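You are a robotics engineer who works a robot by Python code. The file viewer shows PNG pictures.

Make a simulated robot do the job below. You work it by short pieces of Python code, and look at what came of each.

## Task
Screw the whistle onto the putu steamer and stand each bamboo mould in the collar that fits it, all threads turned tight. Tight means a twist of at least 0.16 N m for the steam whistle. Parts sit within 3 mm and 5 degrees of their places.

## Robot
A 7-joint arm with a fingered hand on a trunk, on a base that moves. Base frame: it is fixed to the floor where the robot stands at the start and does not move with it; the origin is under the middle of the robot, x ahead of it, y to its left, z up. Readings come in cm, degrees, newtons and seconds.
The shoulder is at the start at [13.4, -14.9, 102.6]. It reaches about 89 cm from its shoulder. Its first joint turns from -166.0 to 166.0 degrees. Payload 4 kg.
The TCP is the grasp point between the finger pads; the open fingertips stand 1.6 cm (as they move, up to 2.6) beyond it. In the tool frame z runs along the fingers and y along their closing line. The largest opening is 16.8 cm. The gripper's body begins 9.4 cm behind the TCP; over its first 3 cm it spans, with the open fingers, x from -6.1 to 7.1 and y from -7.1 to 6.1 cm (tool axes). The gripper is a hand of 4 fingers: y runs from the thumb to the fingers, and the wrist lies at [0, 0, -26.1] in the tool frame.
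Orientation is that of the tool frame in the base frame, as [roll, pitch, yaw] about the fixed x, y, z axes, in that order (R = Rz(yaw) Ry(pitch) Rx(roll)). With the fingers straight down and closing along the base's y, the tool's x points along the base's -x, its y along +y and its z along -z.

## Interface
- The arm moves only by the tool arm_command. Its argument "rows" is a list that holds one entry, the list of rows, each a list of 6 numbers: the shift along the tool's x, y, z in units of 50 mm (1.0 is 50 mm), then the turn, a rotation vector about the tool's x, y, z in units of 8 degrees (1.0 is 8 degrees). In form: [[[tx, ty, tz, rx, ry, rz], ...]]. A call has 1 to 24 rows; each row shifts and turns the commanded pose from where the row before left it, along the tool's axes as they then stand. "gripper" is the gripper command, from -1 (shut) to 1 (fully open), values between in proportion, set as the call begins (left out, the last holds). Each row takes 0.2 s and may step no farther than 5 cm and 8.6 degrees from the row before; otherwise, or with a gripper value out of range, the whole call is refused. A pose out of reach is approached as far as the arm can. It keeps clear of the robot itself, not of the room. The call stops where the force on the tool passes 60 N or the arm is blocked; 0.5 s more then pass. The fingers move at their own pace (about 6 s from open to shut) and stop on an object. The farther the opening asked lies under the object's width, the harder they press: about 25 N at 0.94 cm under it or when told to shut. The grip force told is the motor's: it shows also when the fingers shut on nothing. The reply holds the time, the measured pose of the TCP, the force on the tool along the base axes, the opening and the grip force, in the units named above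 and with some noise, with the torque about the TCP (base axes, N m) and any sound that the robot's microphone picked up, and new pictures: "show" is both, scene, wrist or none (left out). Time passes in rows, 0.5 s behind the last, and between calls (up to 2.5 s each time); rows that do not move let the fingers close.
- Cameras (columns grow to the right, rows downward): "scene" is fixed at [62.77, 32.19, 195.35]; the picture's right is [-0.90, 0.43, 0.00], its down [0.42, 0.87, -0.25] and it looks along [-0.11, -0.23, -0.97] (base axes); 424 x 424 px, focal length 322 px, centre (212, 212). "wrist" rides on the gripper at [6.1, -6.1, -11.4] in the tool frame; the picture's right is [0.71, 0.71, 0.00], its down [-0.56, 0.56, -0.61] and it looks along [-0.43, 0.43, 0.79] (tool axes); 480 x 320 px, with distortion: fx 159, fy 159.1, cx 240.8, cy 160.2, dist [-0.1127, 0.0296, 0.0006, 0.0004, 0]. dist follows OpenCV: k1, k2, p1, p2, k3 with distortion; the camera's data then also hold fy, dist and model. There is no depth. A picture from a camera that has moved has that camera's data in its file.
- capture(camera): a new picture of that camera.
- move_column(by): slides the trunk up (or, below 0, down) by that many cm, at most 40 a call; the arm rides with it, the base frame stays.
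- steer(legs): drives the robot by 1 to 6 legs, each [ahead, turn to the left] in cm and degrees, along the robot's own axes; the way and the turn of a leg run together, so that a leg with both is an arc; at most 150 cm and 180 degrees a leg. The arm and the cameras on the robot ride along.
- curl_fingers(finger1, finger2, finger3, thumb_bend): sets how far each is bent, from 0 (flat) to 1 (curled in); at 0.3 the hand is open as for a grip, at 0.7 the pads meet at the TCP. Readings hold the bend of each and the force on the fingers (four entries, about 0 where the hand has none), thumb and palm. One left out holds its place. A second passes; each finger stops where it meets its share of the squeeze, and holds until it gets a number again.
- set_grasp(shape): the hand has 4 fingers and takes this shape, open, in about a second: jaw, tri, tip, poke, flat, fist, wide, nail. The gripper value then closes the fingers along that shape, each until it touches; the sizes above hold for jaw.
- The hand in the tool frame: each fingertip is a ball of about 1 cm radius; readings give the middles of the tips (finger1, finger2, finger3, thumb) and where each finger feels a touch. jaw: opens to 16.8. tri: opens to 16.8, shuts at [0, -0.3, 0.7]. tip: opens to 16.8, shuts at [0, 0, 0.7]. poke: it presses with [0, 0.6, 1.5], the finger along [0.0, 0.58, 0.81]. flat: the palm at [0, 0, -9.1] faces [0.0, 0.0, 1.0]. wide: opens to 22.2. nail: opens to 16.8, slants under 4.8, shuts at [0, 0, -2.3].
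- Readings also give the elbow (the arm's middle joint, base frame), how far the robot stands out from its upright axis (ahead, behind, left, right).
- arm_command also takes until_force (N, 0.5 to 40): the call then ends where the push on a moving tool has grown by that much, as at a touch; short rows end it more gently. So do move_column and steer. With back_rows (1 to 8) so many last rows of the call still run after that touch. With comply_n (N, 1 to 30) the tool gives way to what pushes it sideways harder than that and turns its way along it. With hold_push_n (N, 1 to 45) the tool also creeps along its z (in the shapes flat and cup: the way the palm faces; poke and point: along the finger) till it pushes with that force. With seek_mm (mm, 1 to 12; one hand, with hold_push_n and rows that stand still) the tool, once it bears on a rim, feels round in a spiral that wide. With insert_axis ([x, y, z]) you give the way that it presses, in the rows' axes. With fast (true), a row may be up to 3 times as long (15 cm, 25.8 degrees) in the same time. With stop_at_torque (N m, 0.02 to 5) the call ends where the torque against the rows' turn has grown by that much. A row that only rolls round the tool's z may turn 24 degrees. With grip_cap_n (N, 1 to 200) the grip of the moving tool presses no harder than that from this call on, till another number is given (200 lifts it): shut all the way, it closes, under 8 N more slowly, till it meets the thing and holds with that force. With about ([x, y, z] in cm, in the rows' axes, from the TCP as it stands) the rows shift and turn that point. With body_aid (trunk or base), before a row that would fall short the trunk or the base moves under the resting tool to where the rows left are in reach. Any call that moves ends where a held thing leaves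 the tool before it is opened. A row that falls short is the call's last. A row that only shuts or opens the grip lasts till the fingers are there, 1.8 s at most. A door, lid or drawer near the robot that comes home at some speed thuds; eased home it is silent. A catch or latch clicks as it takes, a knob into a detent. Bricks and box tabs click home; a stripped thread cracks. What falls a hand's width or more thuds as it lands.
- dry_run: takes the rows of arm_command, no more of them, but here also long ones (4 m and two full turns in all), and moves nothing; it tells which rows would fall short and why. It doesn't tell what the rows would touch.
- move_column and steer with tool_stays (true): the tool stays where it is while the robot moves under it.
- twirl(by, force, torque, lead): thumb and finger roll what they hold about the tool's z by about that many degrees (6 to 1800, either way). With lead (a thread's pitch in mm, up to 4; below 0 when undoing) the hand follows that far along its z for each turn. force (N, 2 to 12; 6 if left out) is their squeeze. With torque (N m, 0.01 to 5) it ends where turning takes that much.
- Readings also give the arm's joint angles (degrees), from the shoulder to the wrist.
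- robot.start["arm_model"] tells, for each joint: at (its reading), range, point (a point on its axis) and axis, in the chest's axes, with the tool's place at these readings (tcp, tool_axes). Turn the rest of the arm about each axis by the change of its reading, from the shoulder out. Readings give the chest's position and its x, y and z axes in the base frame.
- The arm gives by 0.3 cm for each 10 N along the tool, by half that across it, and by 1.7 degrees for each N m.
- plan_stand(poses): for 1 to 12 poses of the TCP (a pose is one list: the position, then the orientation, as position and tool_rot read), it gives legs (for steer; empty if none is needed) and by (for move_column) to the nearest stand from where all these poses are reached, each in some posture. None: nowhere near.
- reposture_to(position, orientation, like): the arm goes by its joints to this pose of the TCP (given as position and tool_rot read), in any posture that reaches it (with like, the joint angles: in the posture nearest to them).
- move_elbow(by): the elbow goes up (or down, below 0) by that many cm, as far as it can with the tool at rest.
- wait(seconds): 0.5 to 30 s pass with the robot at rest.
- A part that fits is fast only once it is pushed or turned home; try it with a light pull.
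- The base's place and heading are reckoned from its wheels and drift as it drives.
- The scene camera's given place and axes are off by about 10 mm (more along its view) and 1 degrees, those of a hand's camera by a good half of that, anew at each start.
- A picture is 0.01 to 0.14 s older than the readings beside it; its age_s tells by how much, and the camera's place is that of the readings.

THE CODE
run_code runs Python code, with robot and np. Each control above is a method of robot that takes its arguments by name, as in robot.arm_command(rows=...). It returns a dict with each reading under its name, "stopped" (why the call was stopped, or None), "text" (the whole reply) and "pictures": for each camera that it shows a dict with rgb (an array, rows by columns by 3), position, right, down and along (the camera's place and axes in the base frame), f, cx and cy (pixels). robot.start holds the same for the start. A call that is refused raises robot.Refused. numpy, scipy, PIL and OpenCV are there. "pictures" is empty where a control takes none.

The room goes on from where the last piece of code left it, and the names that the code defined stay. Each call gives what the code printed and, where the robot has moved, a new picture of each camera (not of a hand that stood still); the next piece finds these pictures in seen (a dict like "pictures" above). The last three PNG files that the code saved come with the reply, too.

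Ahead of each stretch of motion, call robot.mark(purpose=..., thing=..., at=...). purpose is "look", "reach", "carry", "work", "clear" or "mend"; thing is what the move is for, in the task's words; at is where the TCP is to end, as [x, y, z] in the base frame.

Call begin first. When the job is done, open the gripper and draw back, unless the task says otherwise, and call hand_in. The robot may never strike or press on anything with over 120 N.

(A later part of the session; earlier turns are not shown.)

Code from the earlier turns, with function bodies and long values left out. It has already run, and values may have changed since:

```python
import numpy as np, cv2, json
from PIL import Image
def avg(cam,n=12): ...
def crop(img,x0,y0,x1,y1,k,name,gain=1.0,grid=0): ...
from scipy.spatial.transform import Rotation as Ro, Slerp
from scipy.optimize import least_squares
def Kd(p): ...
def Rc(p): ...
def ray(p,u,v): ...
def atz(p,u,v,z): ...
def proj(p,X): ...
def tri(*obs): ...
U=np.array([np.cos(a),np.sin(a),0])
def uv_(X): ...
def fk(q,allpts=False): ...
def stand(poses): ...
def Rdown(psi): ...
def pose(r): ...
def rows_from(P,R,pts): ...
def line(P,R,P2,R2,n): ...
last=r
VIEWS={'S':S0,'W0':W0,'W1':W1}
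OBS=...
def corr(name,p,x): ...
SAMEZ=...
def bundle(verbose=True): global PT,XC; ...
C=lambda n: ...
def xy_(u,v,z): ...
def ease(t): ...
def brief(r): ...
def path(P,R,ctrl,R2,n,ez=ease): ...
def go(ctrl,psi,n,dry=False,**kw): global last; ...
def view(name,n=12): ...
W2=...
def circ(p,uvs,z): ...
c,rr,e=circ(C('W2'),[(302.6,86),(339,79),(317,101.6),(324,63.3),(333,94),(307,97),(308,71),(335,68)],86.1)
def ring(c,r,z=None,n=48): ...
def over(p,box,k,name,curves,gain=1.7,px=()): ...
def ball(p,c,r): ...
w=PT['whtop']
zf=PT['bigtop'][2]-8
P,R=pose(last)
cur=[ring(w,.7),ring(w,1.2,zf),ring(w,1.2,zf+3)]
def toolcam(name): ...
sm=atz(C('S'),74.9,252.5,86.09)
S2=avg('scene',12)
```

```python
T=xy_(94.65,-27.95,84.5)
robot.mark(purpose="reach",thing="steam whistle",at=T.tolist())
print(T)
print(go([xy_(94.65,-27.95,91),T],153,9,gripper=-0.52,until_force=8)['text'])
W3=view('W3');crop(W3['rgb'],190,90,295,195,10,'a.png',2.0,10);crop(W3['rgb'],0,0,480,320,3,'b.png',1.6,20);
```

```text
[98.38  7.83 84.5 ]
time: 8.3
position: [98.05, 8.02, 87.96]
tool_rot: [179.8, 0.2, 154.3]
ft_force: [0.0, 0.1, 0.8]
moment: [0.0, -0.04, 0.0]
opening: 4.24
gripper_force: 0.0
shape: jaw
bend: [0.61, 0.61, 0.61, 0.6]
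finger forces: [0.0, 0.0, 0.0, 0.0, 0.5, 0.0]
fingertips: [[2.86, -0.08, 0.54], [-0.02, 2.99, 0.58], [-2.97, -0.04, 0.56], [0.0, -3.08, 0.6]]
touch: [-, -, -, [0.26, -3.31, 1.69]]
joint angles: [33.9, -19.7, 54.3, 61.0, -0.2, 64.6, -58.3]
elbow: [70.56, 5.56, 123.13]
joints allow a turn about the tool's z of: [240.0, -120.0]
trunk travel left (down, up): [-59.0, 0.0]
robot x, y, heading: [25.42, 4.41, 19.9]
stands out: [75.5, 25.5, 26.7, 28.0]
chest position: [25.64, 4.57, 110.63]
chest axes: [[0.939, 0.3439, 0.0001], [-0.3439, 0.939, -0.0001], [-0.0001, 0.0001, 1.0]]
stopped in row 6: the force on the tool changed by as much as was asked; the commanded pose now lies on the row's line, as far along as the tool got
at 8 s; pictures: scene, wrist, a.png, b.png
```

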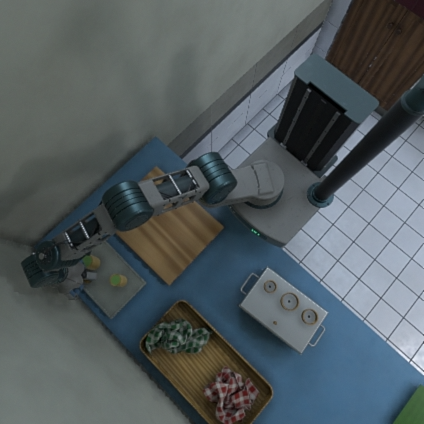

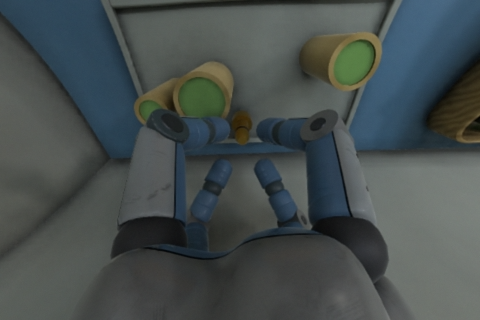

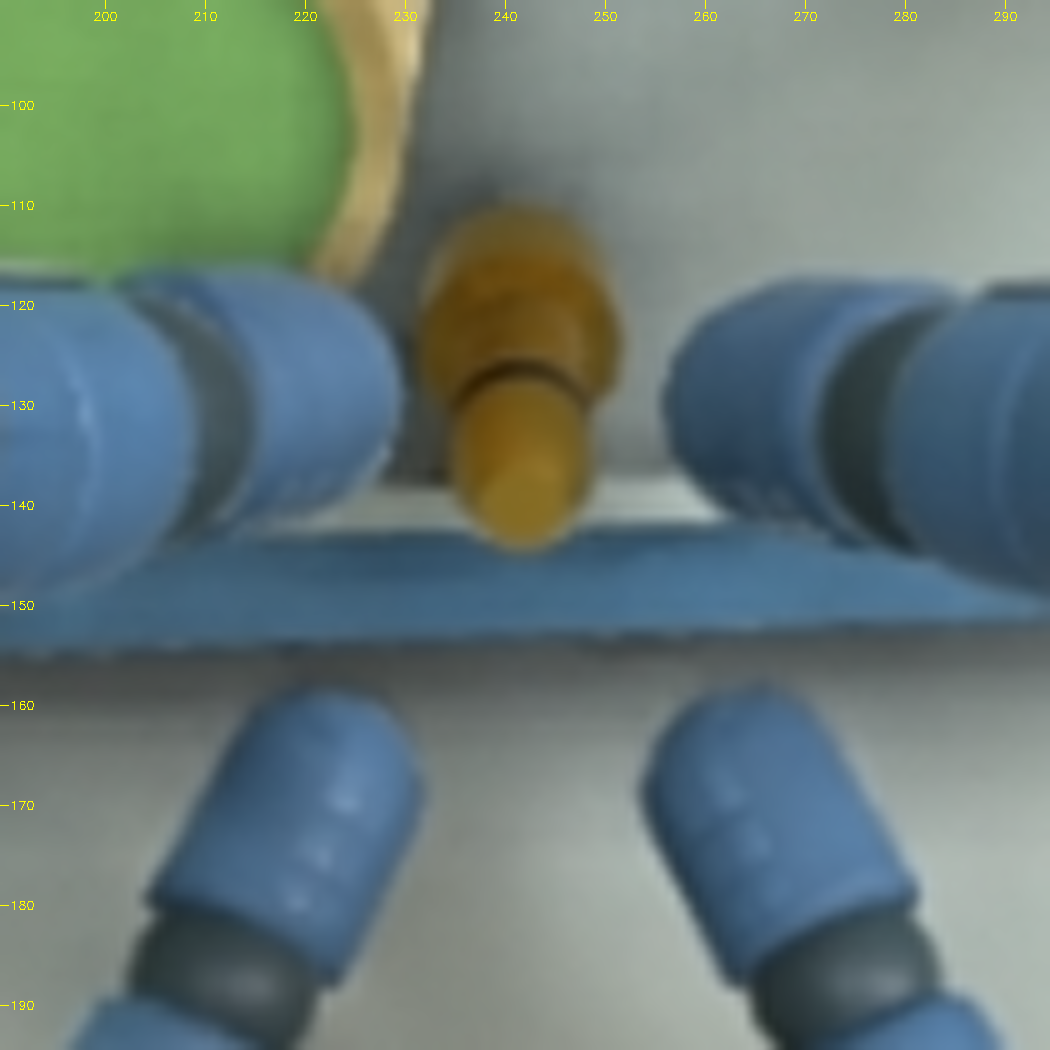

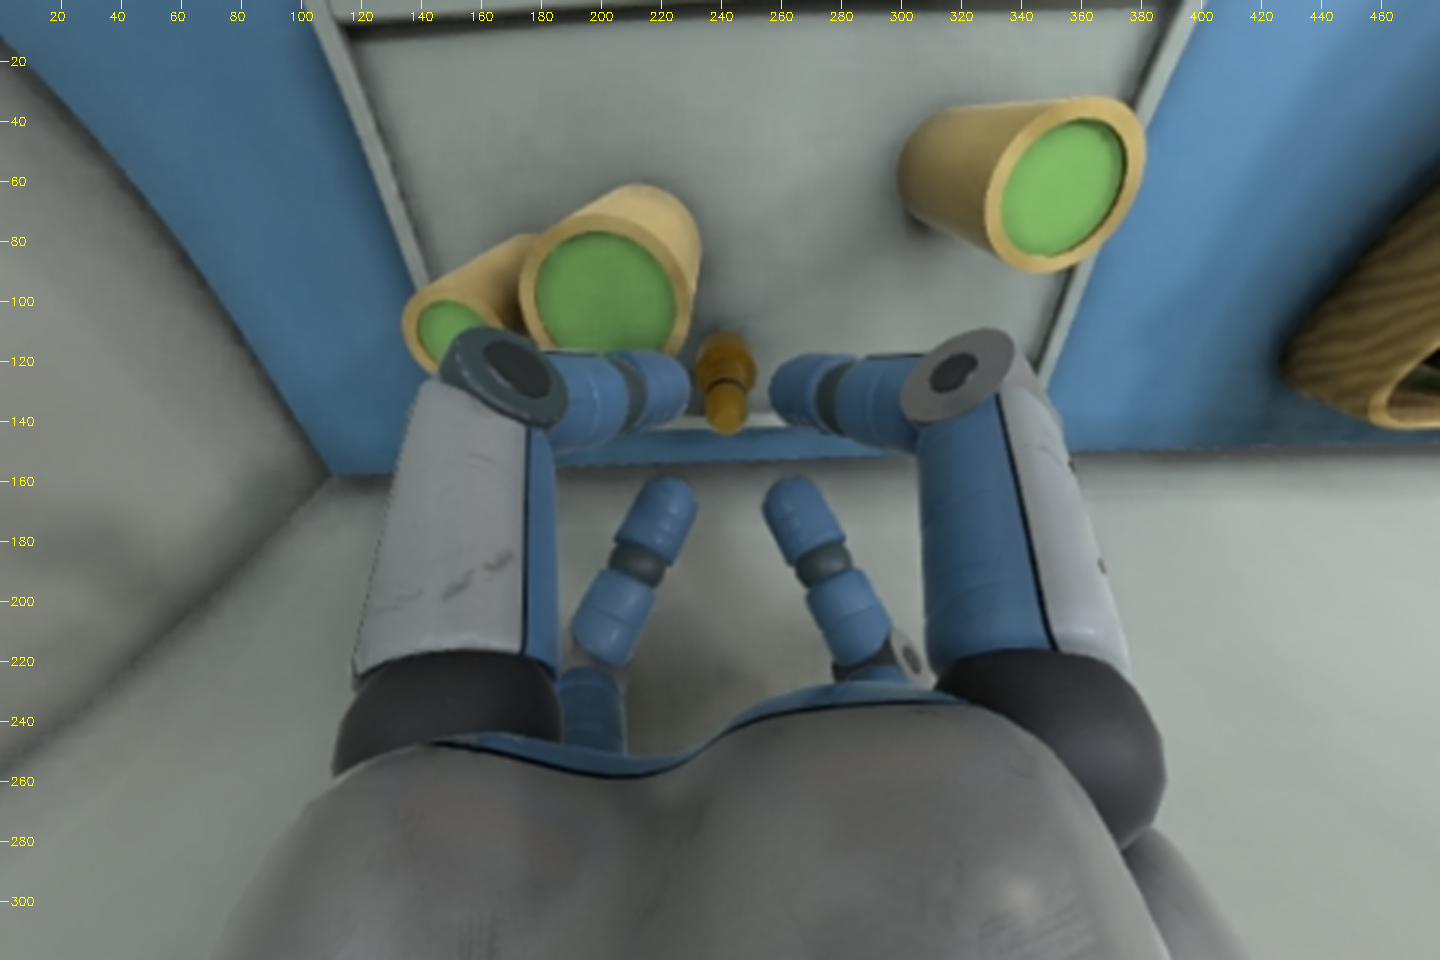

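```python
P,R=pose(last);tp=P+R@np.array([0.26,-3.31,1.69]);print('touch',tp,uv_(tp))
cb,rb,e=circ(C('W3'),[(172.5,97),(198,71),(230.5,101),(180,78.5),(221,80),(177,114),(226,117)],86.2);print(cb,uv_(cb),rb,e)
cm,rm,e=circ(C('W3'),[(328,68),(381,50),(364,32),(346,90.5),(337,46),(372,74)],86.2);print(cm,uv_(cm),rm,e)
over(C('W3'),(125,50,260,150),9,'a.png',[ring(cb,2.4),ring(cb,2.4,78.8),ring(sm,1.6),ring(sm,1.6,78.8),ring(PT['whtop'],.72)])
over(C('W3'),(290,20,400,110),9,'b.png',[ring(PT['midtop'],2.0),ring(PT['midtop'],2.0,78.8)])
S3=avg('scene',12);crop(S3['rgb'],0,190,150,340,7,'c.png',2.0,10);
```

```text
touch [96.39  5.15 86.26] [ 91.83 -29.73  86.26]
[95.32  3.12 86.2 ] [ 90.11 -31.25  86.2 ] 2.409597185155737 [-0.03 -0.    0.01 -0.03  0.05  0.05 -0.04]
[88.55 13.13 86.2 ] [ 87.37 -19.48  86.2 ] 1.9433475193430452 [-0.02  0.02 -0.01  0.02  0.02 -0.02]
at 8 s; pictures: a.png, b.png, c.png
```

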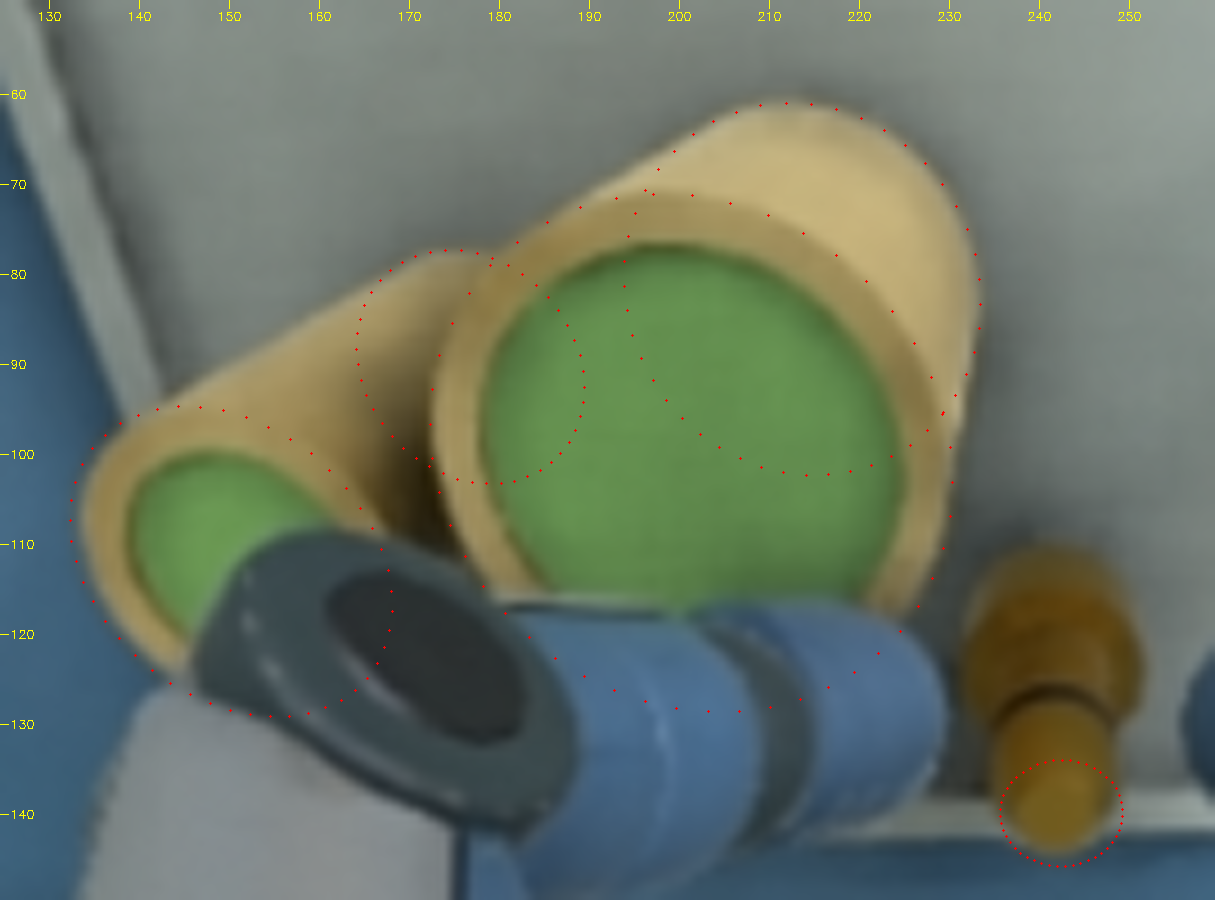

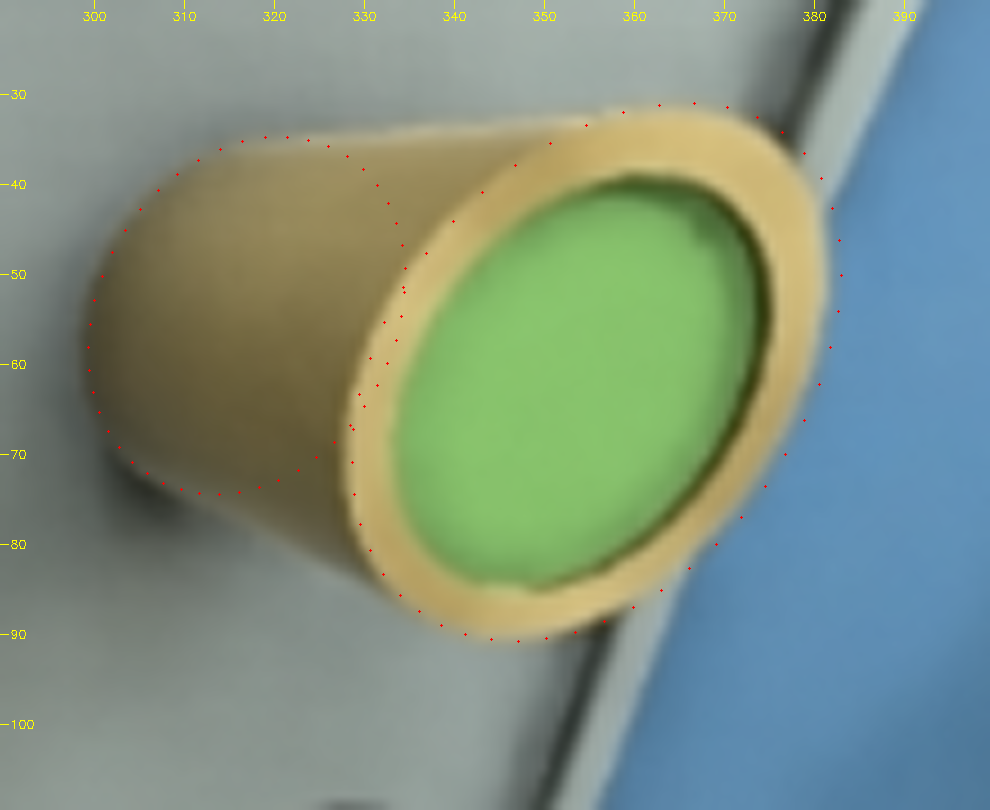

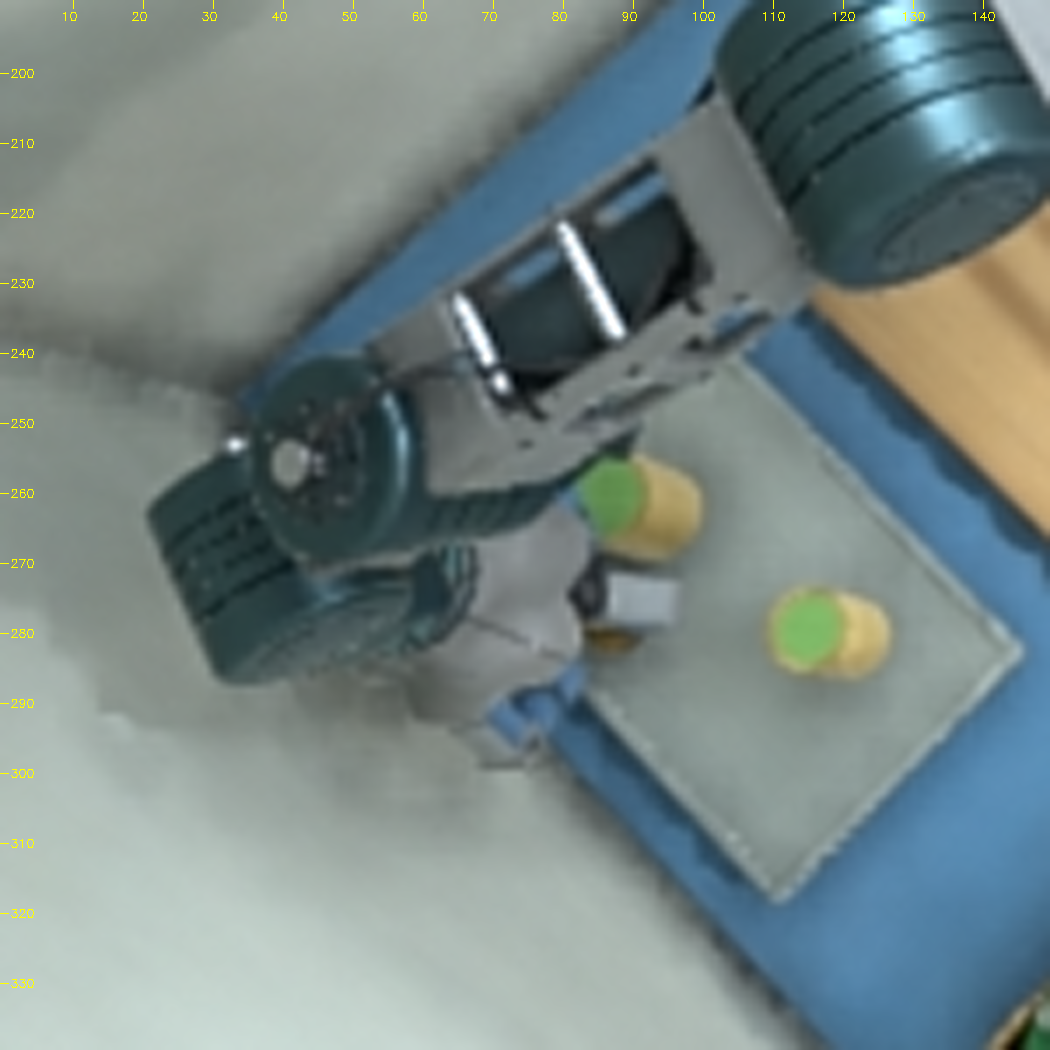

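```python
DV={}
def corr(name,p,x,dv=None):
    q=dict(p); Rr=Rc(p); pos=np.array(p['position'],float)
    d=x[0:6] if name[0]=='S' else x[6:12]
    pos=pos+Rr@d[:3]; Rr=Rr@Ro.from_rotvec(d[3:],degrees=True).as_matrix()
    if name=='W0':
        Z=Ro.from_euler('z',x[14],degrees=True).as_matrix(); pos=Z@pos+[x[12],x[13],0];Rr=Z@Rr
    if dv is not None:
        Z=Ro.from_rotvec(dv[3:],degrees=True).as_matrix();P=p['tool'][0];pos=P+dv[:3]+Z@(pos-P);Rr=Z@Rr
    q['position']=pos;q['right'],q['down'],q['along']=Rr.T
    return q
PRI={'midtop':([0,0,86.27],[1e3,1e3,.12])}
TOOLOBS=[]
def bundle(verbose=True):
    global XC,PT,DV
    names=[n for n in OBS if len(OBS[n])>1];wv=[v for v in VIEWS if v[0]=='W' and any(v in OBS[n] for n in names)];k=15+6*len(wv)
    X0=np.array([tri(*[(VIEWS[v],*uv) for v,uv in OBS[n].items()])[0] for n in names])
    sig=np.r_[[1,1,1.5,1,1,1,.4,.4,.6,.5,.5,.5,.5,.5,.4],[.06,.06,.06,.15,.15,.15]*len(wv)]
    def res(x,show=False):
        dv=dict(zip(wv,x[15:k].reshape(-1,6)))
        Cc={v:corr(v,VIEWS[v],x,dv.get(v)) for v in wv+['S']};X=dict(zip(names,x[k:].reshape(-1,3)));o=[x[:k]/sig];E={n:{} for n in names}
        for v in Cc:
            ns=[n for n in names if v in OBS[n]]
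            e=proj(Cc[v],np.array([X[n] for n in ns]))-np.array([OBS[n][v] for n in ns]);o.append(e.ravel()/(.35 if v=='S' else .45))
            for n,a in zip(ns,e):E[n][v]=tuple(np.round(a,1).tolist())
        for v,pt,uv,s in TOOLOBS:
            P,R=VIEWS[v]['tool'];e=proj(corr(v,VIEWS[v],x),P+R@np.array(pt))[0]-uv;o.append(e/s)
            if show: print('tool',v,e)
        if show:
            for n in names: print(n,X[n],uv_(X[n])[:2],E[n])
        for g in SAMEZ:
            z=np.array([X[n][2] for n in g if n in X]); o.append((z-z.mean())/.05)
        for n,(m,s) in PRI.items(): o.append((X[n]-m)/s)
        return np.concatenate(o)
    s=least_squares(res,np.r_[np.zeros(k),X0.ravel()],loss='soft_l1',f_scale=2)
    XC=s.x[:15];DV=dict(zip(wv,s.x[15:k].reshape(-1,6)));PT=dict(zip(names,s.x[k:].reshape(-1,3)))
    sd=np.sqrt(np.diag(np.linalg.inv(s.jac.T@s.jac)))
    print(XC);print(sd[:15]);print(DV)
    if verbose: res(s.x,True)
C=lambda n:corr(n,VIEWS[n],XC,DV.get(n))
def toolcam(name):
    p=corr(name,VIEWS[name],XC);P,R=VIEWS[name]['tool'];q=dict(p);q['position']=R.T@(p['position']-P)
    for k in('right','down','along'):q[k]=R.T@p[k]
    return q
OBS['midtop']['W3']=tuple(proj(C('W3'),cm)[0]);OBS['whtop']['W3']=(241.7,139.2)
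cs,rs,e=circ(C('W3'),[(133.5,107),(136,99),(146,94.8),(158,98.5),(165,106),(137,116),(144,124)],86.25);print(cs,rs,e)
OBS['smtop']={'S':(74.9,252.5),'W3':tuple(proj(C('W3'),cs)[0])}
OBS['tab1']={'S':(33.6,247.8),'W3':(110.3,158)}
bundle()
for v,uvs in (('W3',[(0,256),(50,214),(90,176)]),('W2',[(0,271),(60,219)]),('W1',[(0,170),(50,146),(90,124.5)]),('S',[(0,239),(20,243.5)])):
  for uv in uvs:
    o,r=ray(C(v),*uv);o=uv_(o);r=uv_(r);print('corner',v,[o+r*(u-o[0])/r[0] for u in (101.5,102.5,103.5)])
tc=toolcam('W3')
for uv in [(317.5,123.5),(336,112)]:
    o,r=ray(tc,*uv);print(uv,o+r*(-1.05-o[1])/r[1])
crop(W3['rgb'],0,110,150,270,6,'a.png',2.2,10);
```

```text
[97.46 -0.96 86.25] 1.50494378639046 [ 0.02  0.01 -0.02  0.01 -0.   -0.04  0.02]
[ 0.95 -0.37 -0.82  0.29 -0.04 -0.11 -0.44  0.24  0.06  0.02 -0.04  0.12  0.16  0.12  0.47]
[0.86 0.64 0.79 0.31 0.4  0.34 0.26 0.2  0.2  0.17 0.27 0.31 0.33 0.34 0.22]
{'W0': array([0.  , 0.  , 0.02, 0.06, 0.07, 0.04]), 'W1': array([ 0.  ,  0.01, -0.01, -0.06, -0.05, -0.12]), 'W2': array([-0.  , -0.04, -0.03, -0.03, -0.03, -0.02]), 'W3': array([-0.  ,  0.03,  0.02,  0.03,  0.  ,  0.09])}
bigtop [91.23  3.88 86.25] [ 86.56 -29.07] {'W0': (-0.0, -0.1), 'W1': (0.2, 0.2), 'W2': (-0.1, -0.1), 'S': (-0.0, 0.2)}
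midtop [88.49 13.33 86.25] [ 87.39 -19.27] {'W0': (-0.3, 0.0), 'W1': (-0.1, 0.1), 'W2': (-0.2, -0.0), 'W3': (0.1, -0.1), 'S': (0.1, 0.2)}
whtop [98.42  7.83 84.95] [ 94.69 -27.97] {'W0': (-0.0, -0.2), 'W1': (0.0, -0.2), 'W2': (0.1, 0.2), 'W3': (0.1, 0.1), 'S': (0.1, -0.3)}
t3 [80.67 17.73 79.28] [ 81.67 -12.36] {'W0': (-0.1, 0.2), 'W1': (0.2, 0.5), 'W2': (-0.2, -0.1), 'S': (0.2, 0.0)}
t0 [90.93 -9.11 79.29] [ 81.63 -41.09] {'W1': (-0.6, -0.3), 'W2': (0.3, -0.2), 'S': (-0.1, 0.3)}
t2 [96.41 23.82 79.28] [ 98.55 -12.31] {'W1': (0.2, 0.1), 'S': (-0.1, -0.1)}
b3 [73.61 22.12 79.72] [76.65 -5.73] {'W0': (0.2, -0.6), 'W1': (-0.1, -0.1), 'S': (-0.1, 0.1)}
b0 [ 86.85 -11.16  79.71] [ 77.08 -41.54] {'W1': (0.4, -0.1), 'S': (-0.5, -0.0)}
b1 [ 59.98 -21.93  79.69] [ 48.14 -41.97] {'W0': (0.2, 0.4), 'S': (-0.1, -0.5)}
b2 [47.04 11.54 79.71] [48.05 -6.08] {'W0': (0.5, -0.1), 'S': (-0.4, 0.1)}
tab0 [ 55.24 -34.98  77.24] [ 39.03 -52.45] {'W0': (-0.4, 0.1), 'S': (0.5, 0.2)}
sa [41.09 31.54 88.72] [49.67 14.72] {'W1': (-0.0, -0.2), 'S': (0.0, 0.1)}
sb [30.41 52.4  88.7 ] [47.16 38.02] {'W0': (0.1, 0.3), 'W1': (0.3, -0.2), 'S': (-0.2, 0.2)}
sc [44.06 59.12 88.72] [62.32 39.41] {'W1': (0.1, -0.3), 'S': (-0.0, 0.1)}
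csm [43.44 37.23 90.47] [53.9  19.19] {'W1': (-0.2, 0.2), 'S': (0.1, -0.2)}
cbig [40.01 43.96 90.48] [53.1 26.7] {'W1': (-0.3, 0.3), 'S': (0.2, -0.3)}
cmid [36.62 50.69 90.48] [52.36 34.2 ] {'W1': (-0.2, 0.1), 'S': (0.1, -0.2)}
stub [47.27 47.65 90.42] [61.2  27.54] {'W1': (-0.0, 0.0), 'S': (0.0, -0.0)}
smtop [97.64 -1.03 86.25] [ 90.78 -35.95] {'W3': (-0.1, 0.0), 'S': (0.1, 0.3)}
tab1 [113.36 -11.93  78.23] [101.56 -51.76] {'W3': (0.2, 0.2), 'S': (0.0, -0.4)}
corner W3 [array([101.5 , -51.66,  93.86]), array([102.5 , -53.2 ,  93.49]), array([103.5 , -54.74,  93.13])]
corner W3 [array([101.5 , -52.04,  89.68]), array([102.5 , -53.6 ,  89.04]), array([103.5 , -55.17,  88.41])]
corner W3 [array([101.5 , -52.16,  82.92]), array([102.5 , -53.73,  81.85]), array([103.5 , -55.3 ,  80.77])]
corner W2 [array([101.5 , -52.03,  99.47]), array([102.5 , -53.39,  99.18]), array([103.5 , -54.75,  98.9 ])]
corner W2 [array([101.5 , -52.18,  94.32]), array([102.5 , -53.55,  93.74]), array([103.5 , -54.91,  93.16])]
corner W1 [array([101.5 , -53.14,  98.24]), array([102.5 , -53.59,  97.79]), array([103.5 , -54.04,  97.33])]
corner W1 [array([101.5 , -53.28,  91.23]), array([102.5 , -53.73,  90.59]), array([103.5 , -54.18,  89.95])]
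corner W1 [array([101.5 , -53.08,  81.02]), array([102.5 , -53.53,  80.1 ]), array([103.5 , -53.97,  79.19])]
corner S [array([101.5 , -50.95,  98.62]), array([102.5 , -52.79,  95.58]), array([103.5 , -54.63,  92.54])]
corner S [array([101.5 , -51.66,  87.18]), array([102.5 , -53.52,  83.78]), array([103.5 , -55.38,  80.39])]
(317.5, 123.5) [ 5.93 -1.05 -4.2 ]
(336, 112) [ 6.91 -1.05 -4.35]
at 8 s; pictures: a.png
```

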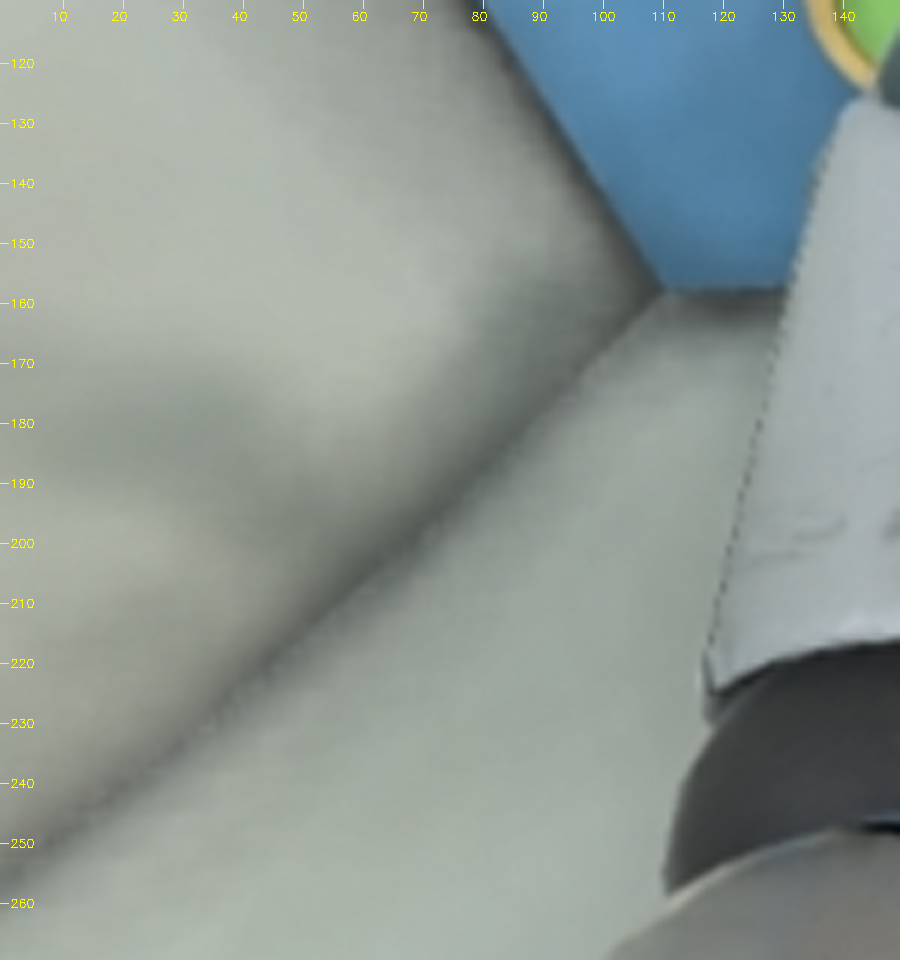

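```python
cb,rb,e=circ(C('W3'),[(172.5,97),(198,71),(230.5,101),(180,78.5),(221,80),(177,114),(226,117)],86.25)
w=PT['whtop'];d=cb-w;ang=np.degrees(np.arctan2(d[1],d[0]))%360;print(cb,rb,np.hypot(*d[:2]),ang)
psi=ang-45
P,R=pose(last);T=np.r_[w[:2]-.25*U[:2],88.9]
P1=P+[0,0,.6]
pts=[(P+[0,0,.25],R),(P1,R)]+path(P1,R,[T],Rdown(psi),7)
robot.mark(purpose="mend",thing="steam whistle",at=T.tolist())
last=robot.arm_command(rows=[rows_from(P,R,pts)]);print(last['text'])
W4=view('W4');over(C('W4'),(170,50,310,190),8,'a.png',[ring(cb,2.4),ring(cb,2.4,78.8),ring(w,.6)],2.0)
```

```text
[95.43  3.15 86.25] 2.451791595282804 5.555890818988365 237.3571877911817
time: 10.6
position: [98.18, 7.58, 88.85]
tool_rot: [179.7, 0.1, -167.5]
ft_force: [-0.6, 0.0, 0.0]
moment: [-0.01, -0.05, 0.0]
opening: 4.2
gripper_force: 0.2
shape: jaw
bend: [0.61, 0.61, 0.61, 0.6]
finger forces: [0.1, 0.0, 0.0, 0.0, 0.1, 0.0]
fingertips: [[2.86, -0.08, 0.54], [-0.02, 2.99, 0.58], [-2.97, -0.04, 0.56], [0.0, -3.08, 0.6]]
joint angles: [36.7, -22.9, 54.6, 58.4, -0.7, 67.1, -95.6]
elbow: [70.73, 4.36, 122.83]
joints allow a turn about the tool's z of: [280.0, -80.0]
trunk travel left (down, up): [-59.0, 0.0]
robot x, y, heading: [25.42, 4.41, 19.9]
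stands out: [76.9, 25.5, 26.7, 29.8]
chest position: [25.65, 4.57, 110.64]
chest axes: [[0.9391, 0.3438, 0.0], [-0.3438, 0.9391, 0.0], [0.0, 0.0, 1.0]]
at 11 s; pictures: scene, wrist, a.png
```

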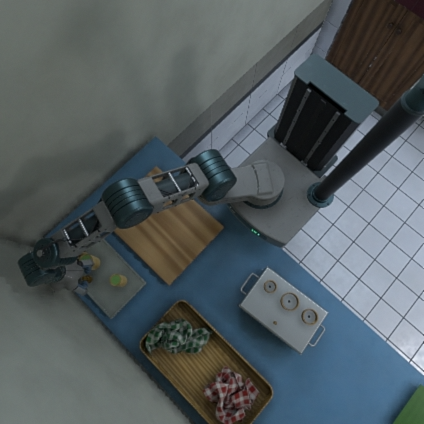

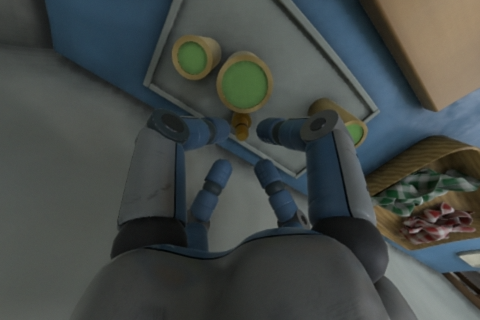

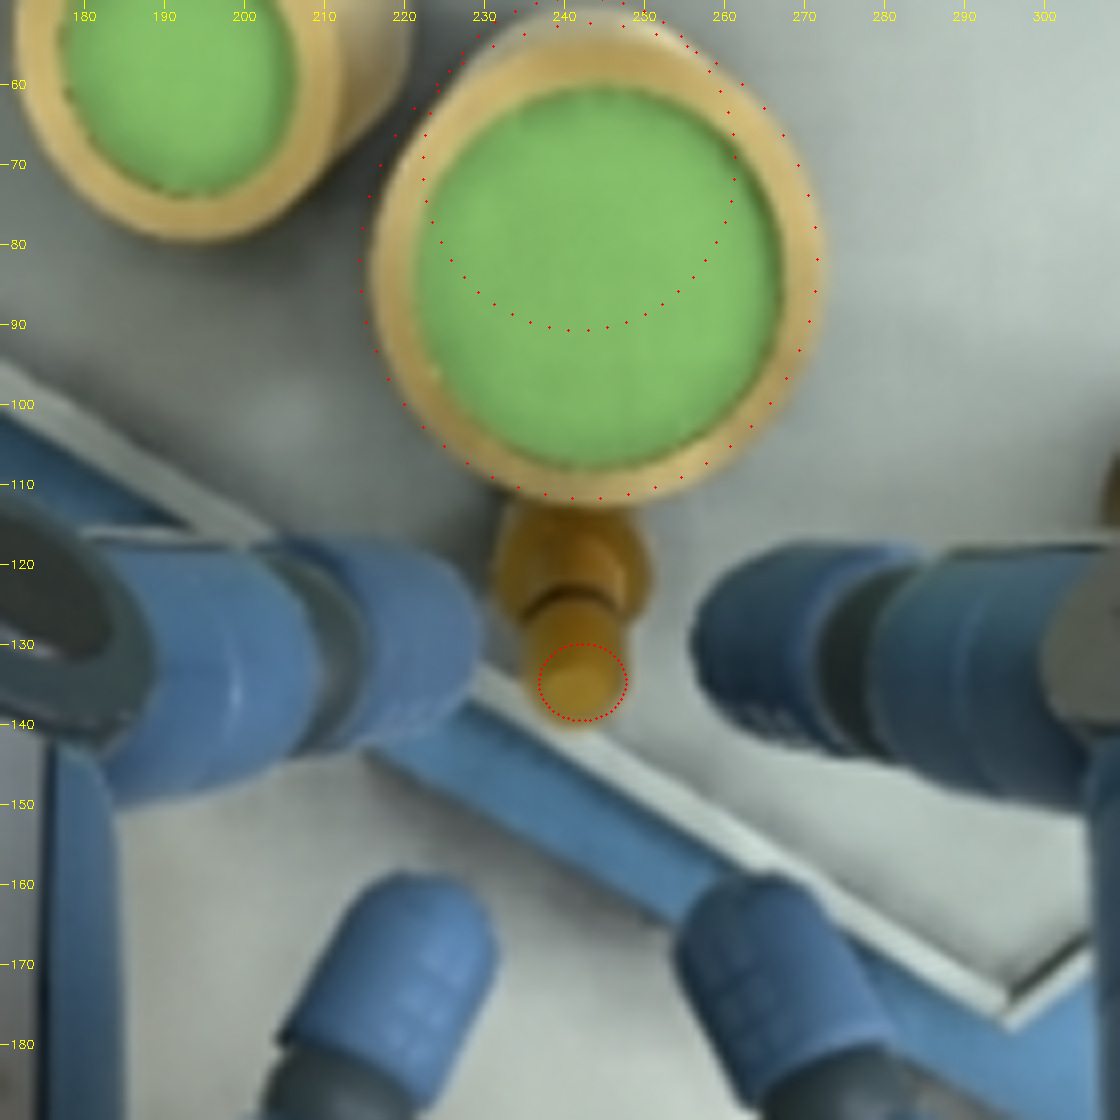

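```python
c4,r4,e=circ(C('W4'),[(215.5,84),(272.8,83),(244,113),(244,54.3),(224,103.5),(264,103.5),(224,63),(264.5,62.5)],86.25);print(c4,r4,e)
OBS['big2']={'W3':tuple(proj(C('W3'),cb)[0]),'W4':tuple(proj(C('W4'),c4)[0])};SAMEZ[0].append('big2')
OBS['whtop']['W4']=(241.4,135.7);OBS['t2']['W4']=(296.3,178.6)
over(C('W4'),(130,20,240,100),9,'a.png',[ring(PT['smtop'],1.55)],2.0)
over(C('W4'),(300,60,480,200),6,'b.png',[ring(PT['midtop'],2),PT['t3'],PT['b3']],2.0)
over(C('W4'),(20,20,90,80),10,'c.png',[PT['tab1']],2.5)
```

```text
[95.39  3.28 86.25] 2.3875938610861334 [ 0.03  0.02  0.04 -0.02 -0.04 -0.03  0.    0.01]
at 11 s; pictures: a.png, b.png, c.png
```

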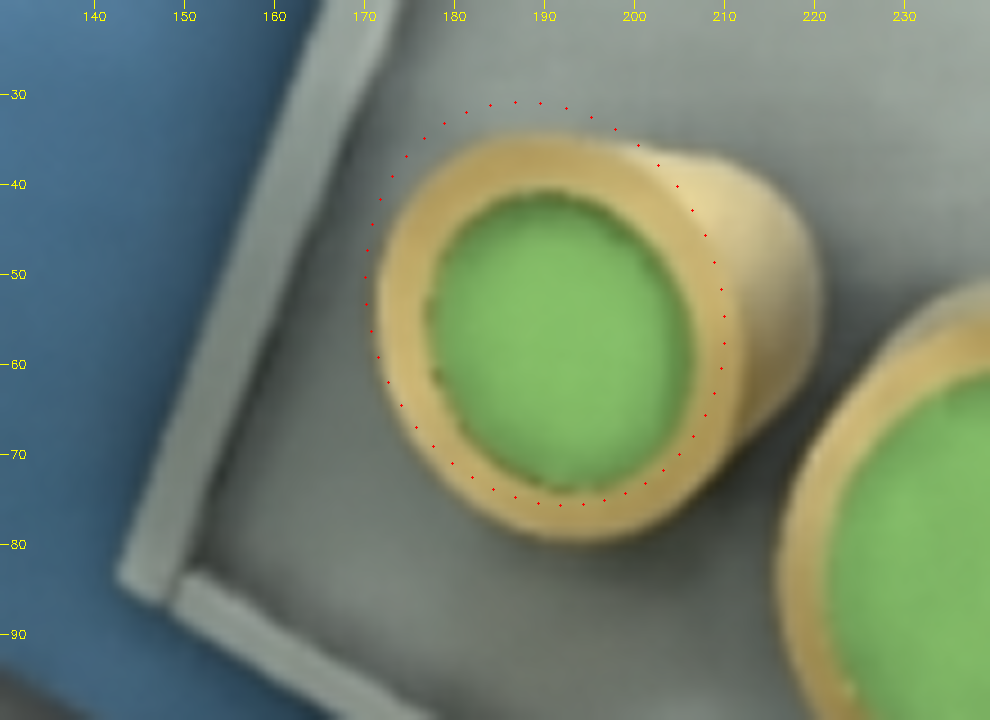

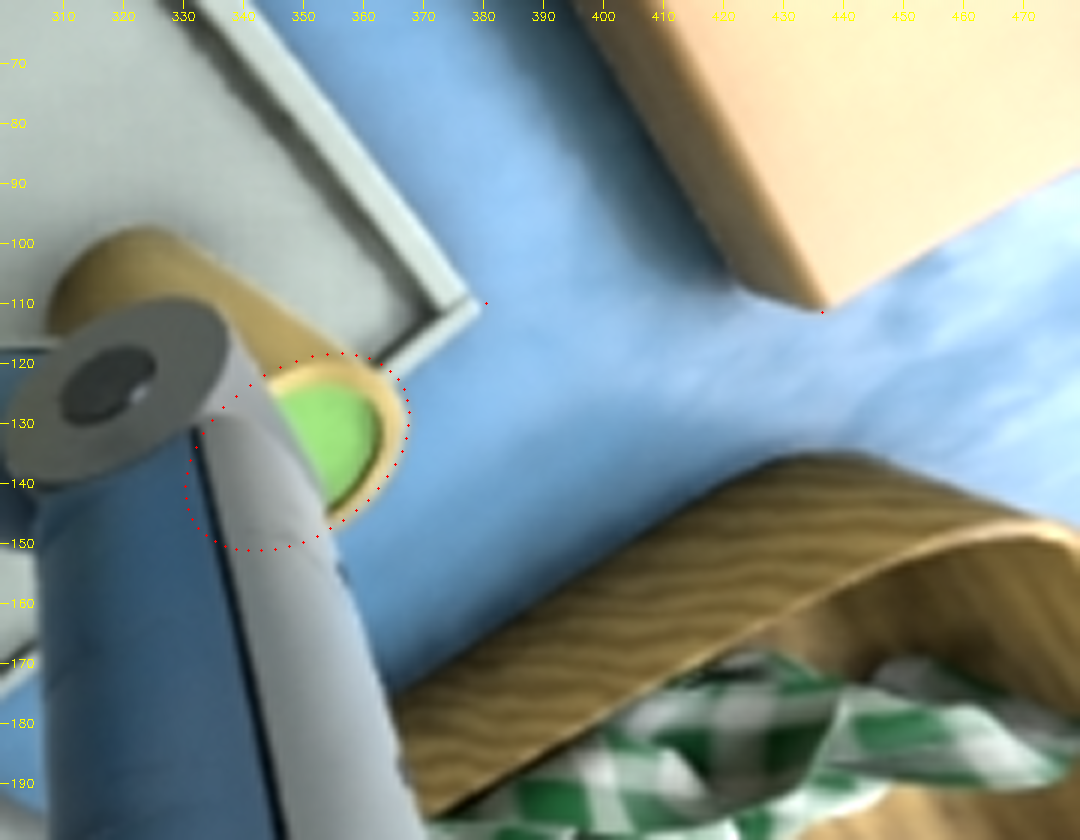

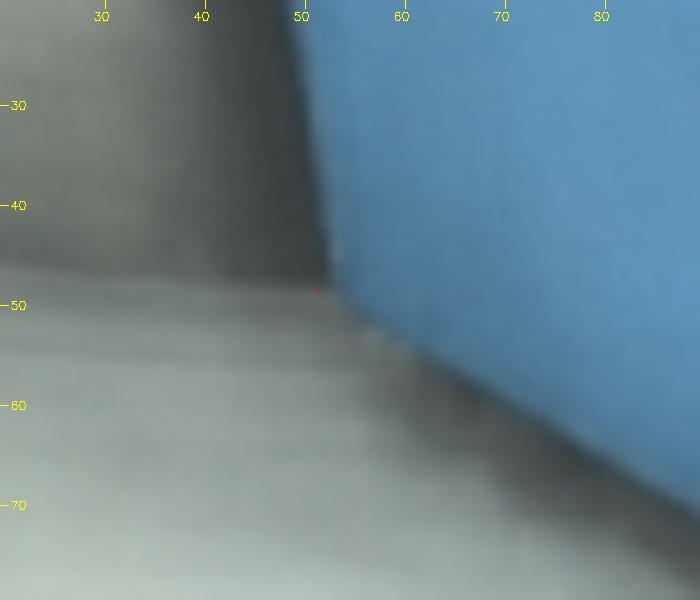

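```python
c5,r5,e=circ(C('W4'),[(171.3,54),(189,34.2),(212.3,59),(193.5,80),(176.5,70),(176,40.5),(208,72)],86.25);print(c5,r5,e)
OBS['smtop']['W4']=tuple(proj(C('W4'),c5)[0])
OBS['t1']={'S':(57.6,261),'W4':(142,84)};OBS['t3']['W4']=(379.7,110.3);OBS['b3']['W4']=(437,111.5);OBS['tab1']['W4']=(53,49.6)
ft2=[[3.88,0,.7],[0,3.88,.7],[-3.88,0,.7],[0,-3.88,.7]];ft3=[[3.0,0,.58],[0,3.0,.58],[-3.0,0,.58],[0,-3.0,.58]]
TOOLOBS[:]=[('W2',p,np.array(uv),1.5) for p,uv in zip(ft2,[(277,123),(269.8,173),(215.5,173.3),(209.2,122.7)])]+[('W4',p,np.array(uv),1.5) for p,uv in zip(ft3,[(269,130),(264,169),(221.5,169),(217,129.5)])]
bundle()
w=PT['whtop'];d=PT['big2']-w;print(np.hypot(*d[:2]),np.degrees(np.arctan2(d[1],d[0]))%360)
over(C('W3'),(220,100,265,150),20,'a.png',[ring(w,.6),ring(w,1.25,78.85),ring(w,1.25,80.6),ring(w,.75,80.6),ring(w,.75,82.5)],2.2)
```

```text
[97.71 -0.76 86.25] 1.601627681317714 [-0.    0.    0.02  0.02 -0.01 -0.   -0.03]
[ 0.93 -0.27 -0.68  0.32 -0.02 -0.19 -0.38  0.12  0.17 -0.01 -0.02  0.17  0.24  0.04  0.55]
[0.73 0.57 0.56 0.29 0.36 0.22 0.07 0.06 0.13 0.14 0.2  0.23 0.28 0.29 0.21]
{'W0': array([0.  , 0.  , 0.02, 0.06, 0.07, 0.05]), 'W1': array([ 0.02,  0.02,  0.  , -0.04, -0.1 , -0.08]), 'W2': array([ 0.01, -0.03, -0.03, -0.05, -0.05, -0.01]), 'W3': array([ 0.  ,  0.06, -0.  ,  0.08,  0.04,  0.08]), 'W4': array([-0.03, -0.05,  0.02, -0.  ,  0.02, -0.06])}
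tool W2 [-1.07  0.64]
tool W2 [-0.91 -0.09]
tool W2 [ 0.14 -0.24]
tool W2 [0.09 1.08]
tool W4 [-0.47 -0.33]
tool W4 [ 0.12 -0.96]
tool W4 [ 0.12 -0.77]
tool W4 [0.92 0.34]
bigtop [91.18  3.94 86.19] [ 86.54 -29.  ] {'W0': (-0.0, 0.0), 'W1': (0.1, 0.4), 'W2': (-0.1, -0.1), 'S': (-0.1, 0.1)}
midtop [88.47 13.35 86.19] [ 87.38 -19.24] {'W0': (-0.4, 0.2), 'W1': (-0.2, 0.2), 'W2': (-0.1, 0.1), 'W3': (0.1, -0.1), 'S': (0.0, 0.1)}
whtop [98.48  7.92 84.66] [ 94.78 -27.89] {'W0': (-0.0, -0.5), 'W1': (0.0, -0.4), 'W2': (0.1, 0.3), 'W3': (-0.2, 0.2), 'W4': (0.3, -0.0), 'S': (0.1, -0.1)}
t3 [80.66 17.77 79.13] [ 81.67 -12.31] {'W0': (-0.1, 0.1), 'W1': (0.0, 0.4), 'W2': (-0.3, -0.1), 'W4': (0.2, 0.2), 'S': (0.1, 0.0)}
t0 [90.91 -9.04 79.15] [ 81.63 -41.01] {'W1': (-0.6, -0.2), 'W2': (0.2, -0.2), 'S': (-0.1, 0.3)}
t2 [96.33 23.92 79.15] [ 98.51 -12.19] {'W1': (0.4, 0.1), 'W4': (-0.2, -0.1), 'S': (-0.0, -0.0)}
b3 [73.53 22.13 79.65] [76.58 -5.69] {'W0': (0.3, -0.6), 'W1': (0.0, -0.1), 'W4': (-0.1, 0.1), 'S': (-0.1, -0.0)}
b0 [ 86.8  -11.09  79.63] [ 77.06 -41.46] {'W1': (0.4, -0.0), 'S': (-0.4, -0.1)}
b1 [ 59.99 -21.89  79.62] [ 48.16 -41.93] {'W0': (0.2, 0.4), 'S': (-0.1, -0.5)}
b2 [47.03 11.54 79.63] [48.05 -6.08] {'W0': (0.5, -0.1), 'S': (-0.4, 0.0)}
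tab0 [ 55.26 -34.93  77.16] [ 39.08 -52.41] {'W0': (-0.5, 0.1), 'S': (0.5, 0.2)}
sa [41.06 31.53 88.64] [49.64 14.72] {'W1': (0.0, -0.2), 'S': (-0.0, 0.1)}
sb [30.36 52.37 88.62] [47.11 38.01] {'W0': (0.1, 0.3), 'W1': (0.3, -0.3), 'S': (-0.2, 0.2)}
sc [43.99 59.11 88.64] [62.25 39.42] {'W1': (0.1, -0.3), 'S': (-0.0, 0.1)}
csm [43.4  37.22 90.38] [53.86 19.2 ] {'W1': (-0.1, 0.2), 'S': (0.1, -0.2)}
cbig [39.96 43.95 90.39] [53.06 26.71] {'W1': (-0.3, 0.3), 'S': (0.2, -0.3)}
cmid [36.57 50.67 90.39] [52.3 34.2] {'W1': (-0.2, 0.1), 'S': (0.1, -0.1)}
stub [47.22 47.64 90.34] [61.15 27.55] {'W1': (-0.0, 0.0), 'S': (0.0, -0.0)}
smtop [97.54 -0.82 86.21] [ 90.77 -35.72] {'W3': (0.4, 0.5), 'W4': (-0.1, -0.7), 'S': (0.4, 0.5)}
tab1 [113.44 -11.96  77.82] [101.62 -51.82] {'W3': (0.2, -0.1), 'W4': (-0.1, 0.2), 'S': (0.1, -0.6)}
big2 [95.31  3.25 86.21] [ 90.14 -31.12] {'W3': (-0.1, -0.3), 'W4': (-0.2, 0.3)}
t1 [106.65  -2.92  79.15] [ 98.52 -40.94] {'W4': (0.1, -0.1), 'S': (-0.2, 0.1)}
5.647780090011046 235.83621480212483
at 11 s; pictures: a.png
```

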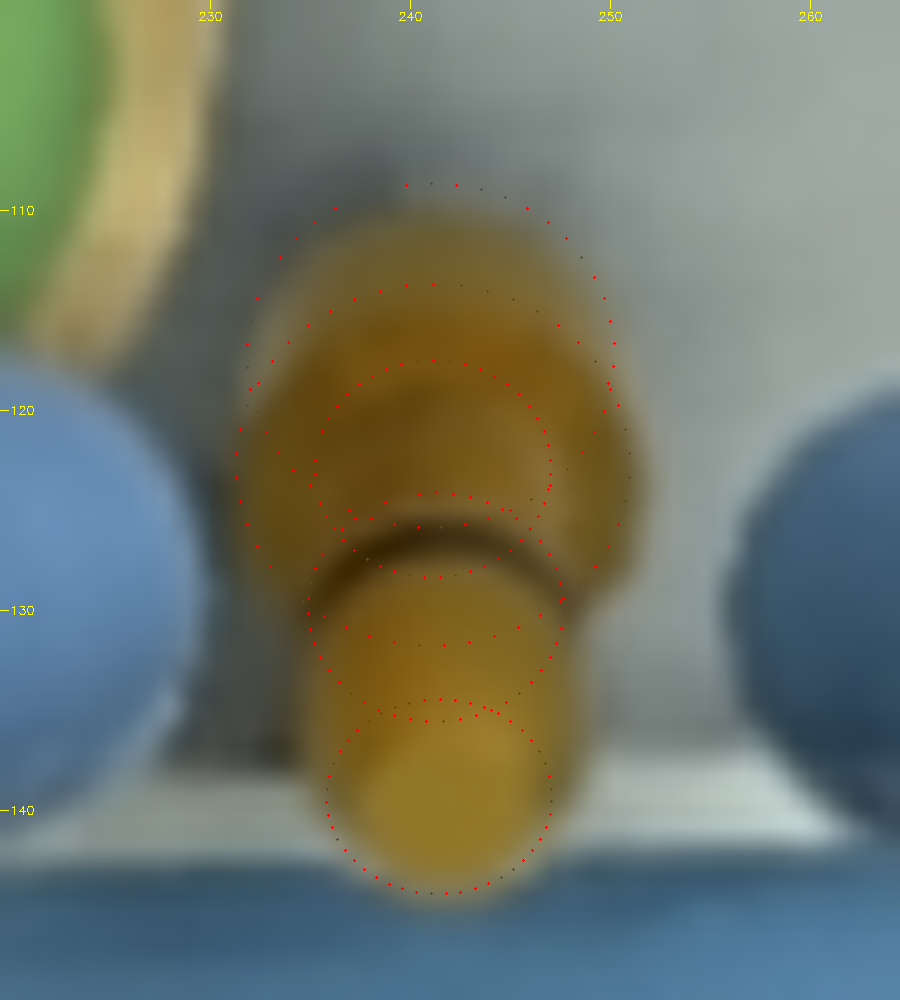

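```python
T=np.r_[w[:2],82.65]
robot.mark(purpose="reach",thing="steam whistle",at=T.tolist())
print(go([np.r_[w[:2],88],T],191,9,gripper=-0.68,until_force=5)['text'])
W5=view('W5');over(C('W5'),(150,40,330,200),6,'a.png',[ring(PT['big2'],2.4),ring(w,.6),ring(PT['smtop'],1.6)],2.0)
```

```text
time: 13.8
position: [98.36, 8.03, 82.77]
tool_rot: [-179.6, 0.0, -169.1]
ft_force: [0.3, -0.1, -0.3]
moment: [0.0, 0.05, 0.02]
opening: 2.77
gripper_force: 0.0
shape: jaw
bend: [0.64, 0.64, 0.64, 0.63]
finger forces: [0.0, 0.0, 0.0, 0.0, 0.0, 0.0]
fingertips: [[2.29, 0.1, 0.59], [-0.04, 2.35, 0.72], [-2.35, 0.04, 0.7], [0.03, -2.34, 0.64]]
joint angles: [35.8, -22.5, 61.2, 58.8, 0.8, 59.9, -94.7]
elbow: [72.0, 5.21, 120.28]
joints allow a turn about the tool's z of: [280.0, -80.0]
trunk travel left (down, up): [-59.0, 0.0]
robot x, y, heading: [25.42, 4.41, 19.9]
stands out: [76.7, 25.5, 26.7, 29.0]
chest position: [25.65, 4.56, 110.64]
chest axes: [[0.9391, 0.3438, 0.0], [-0.3438, 0.9391, 0.0001], [0.0, -0.0001, 1.0]]
at 14 s; pictures: scene, wrist, a.png
```

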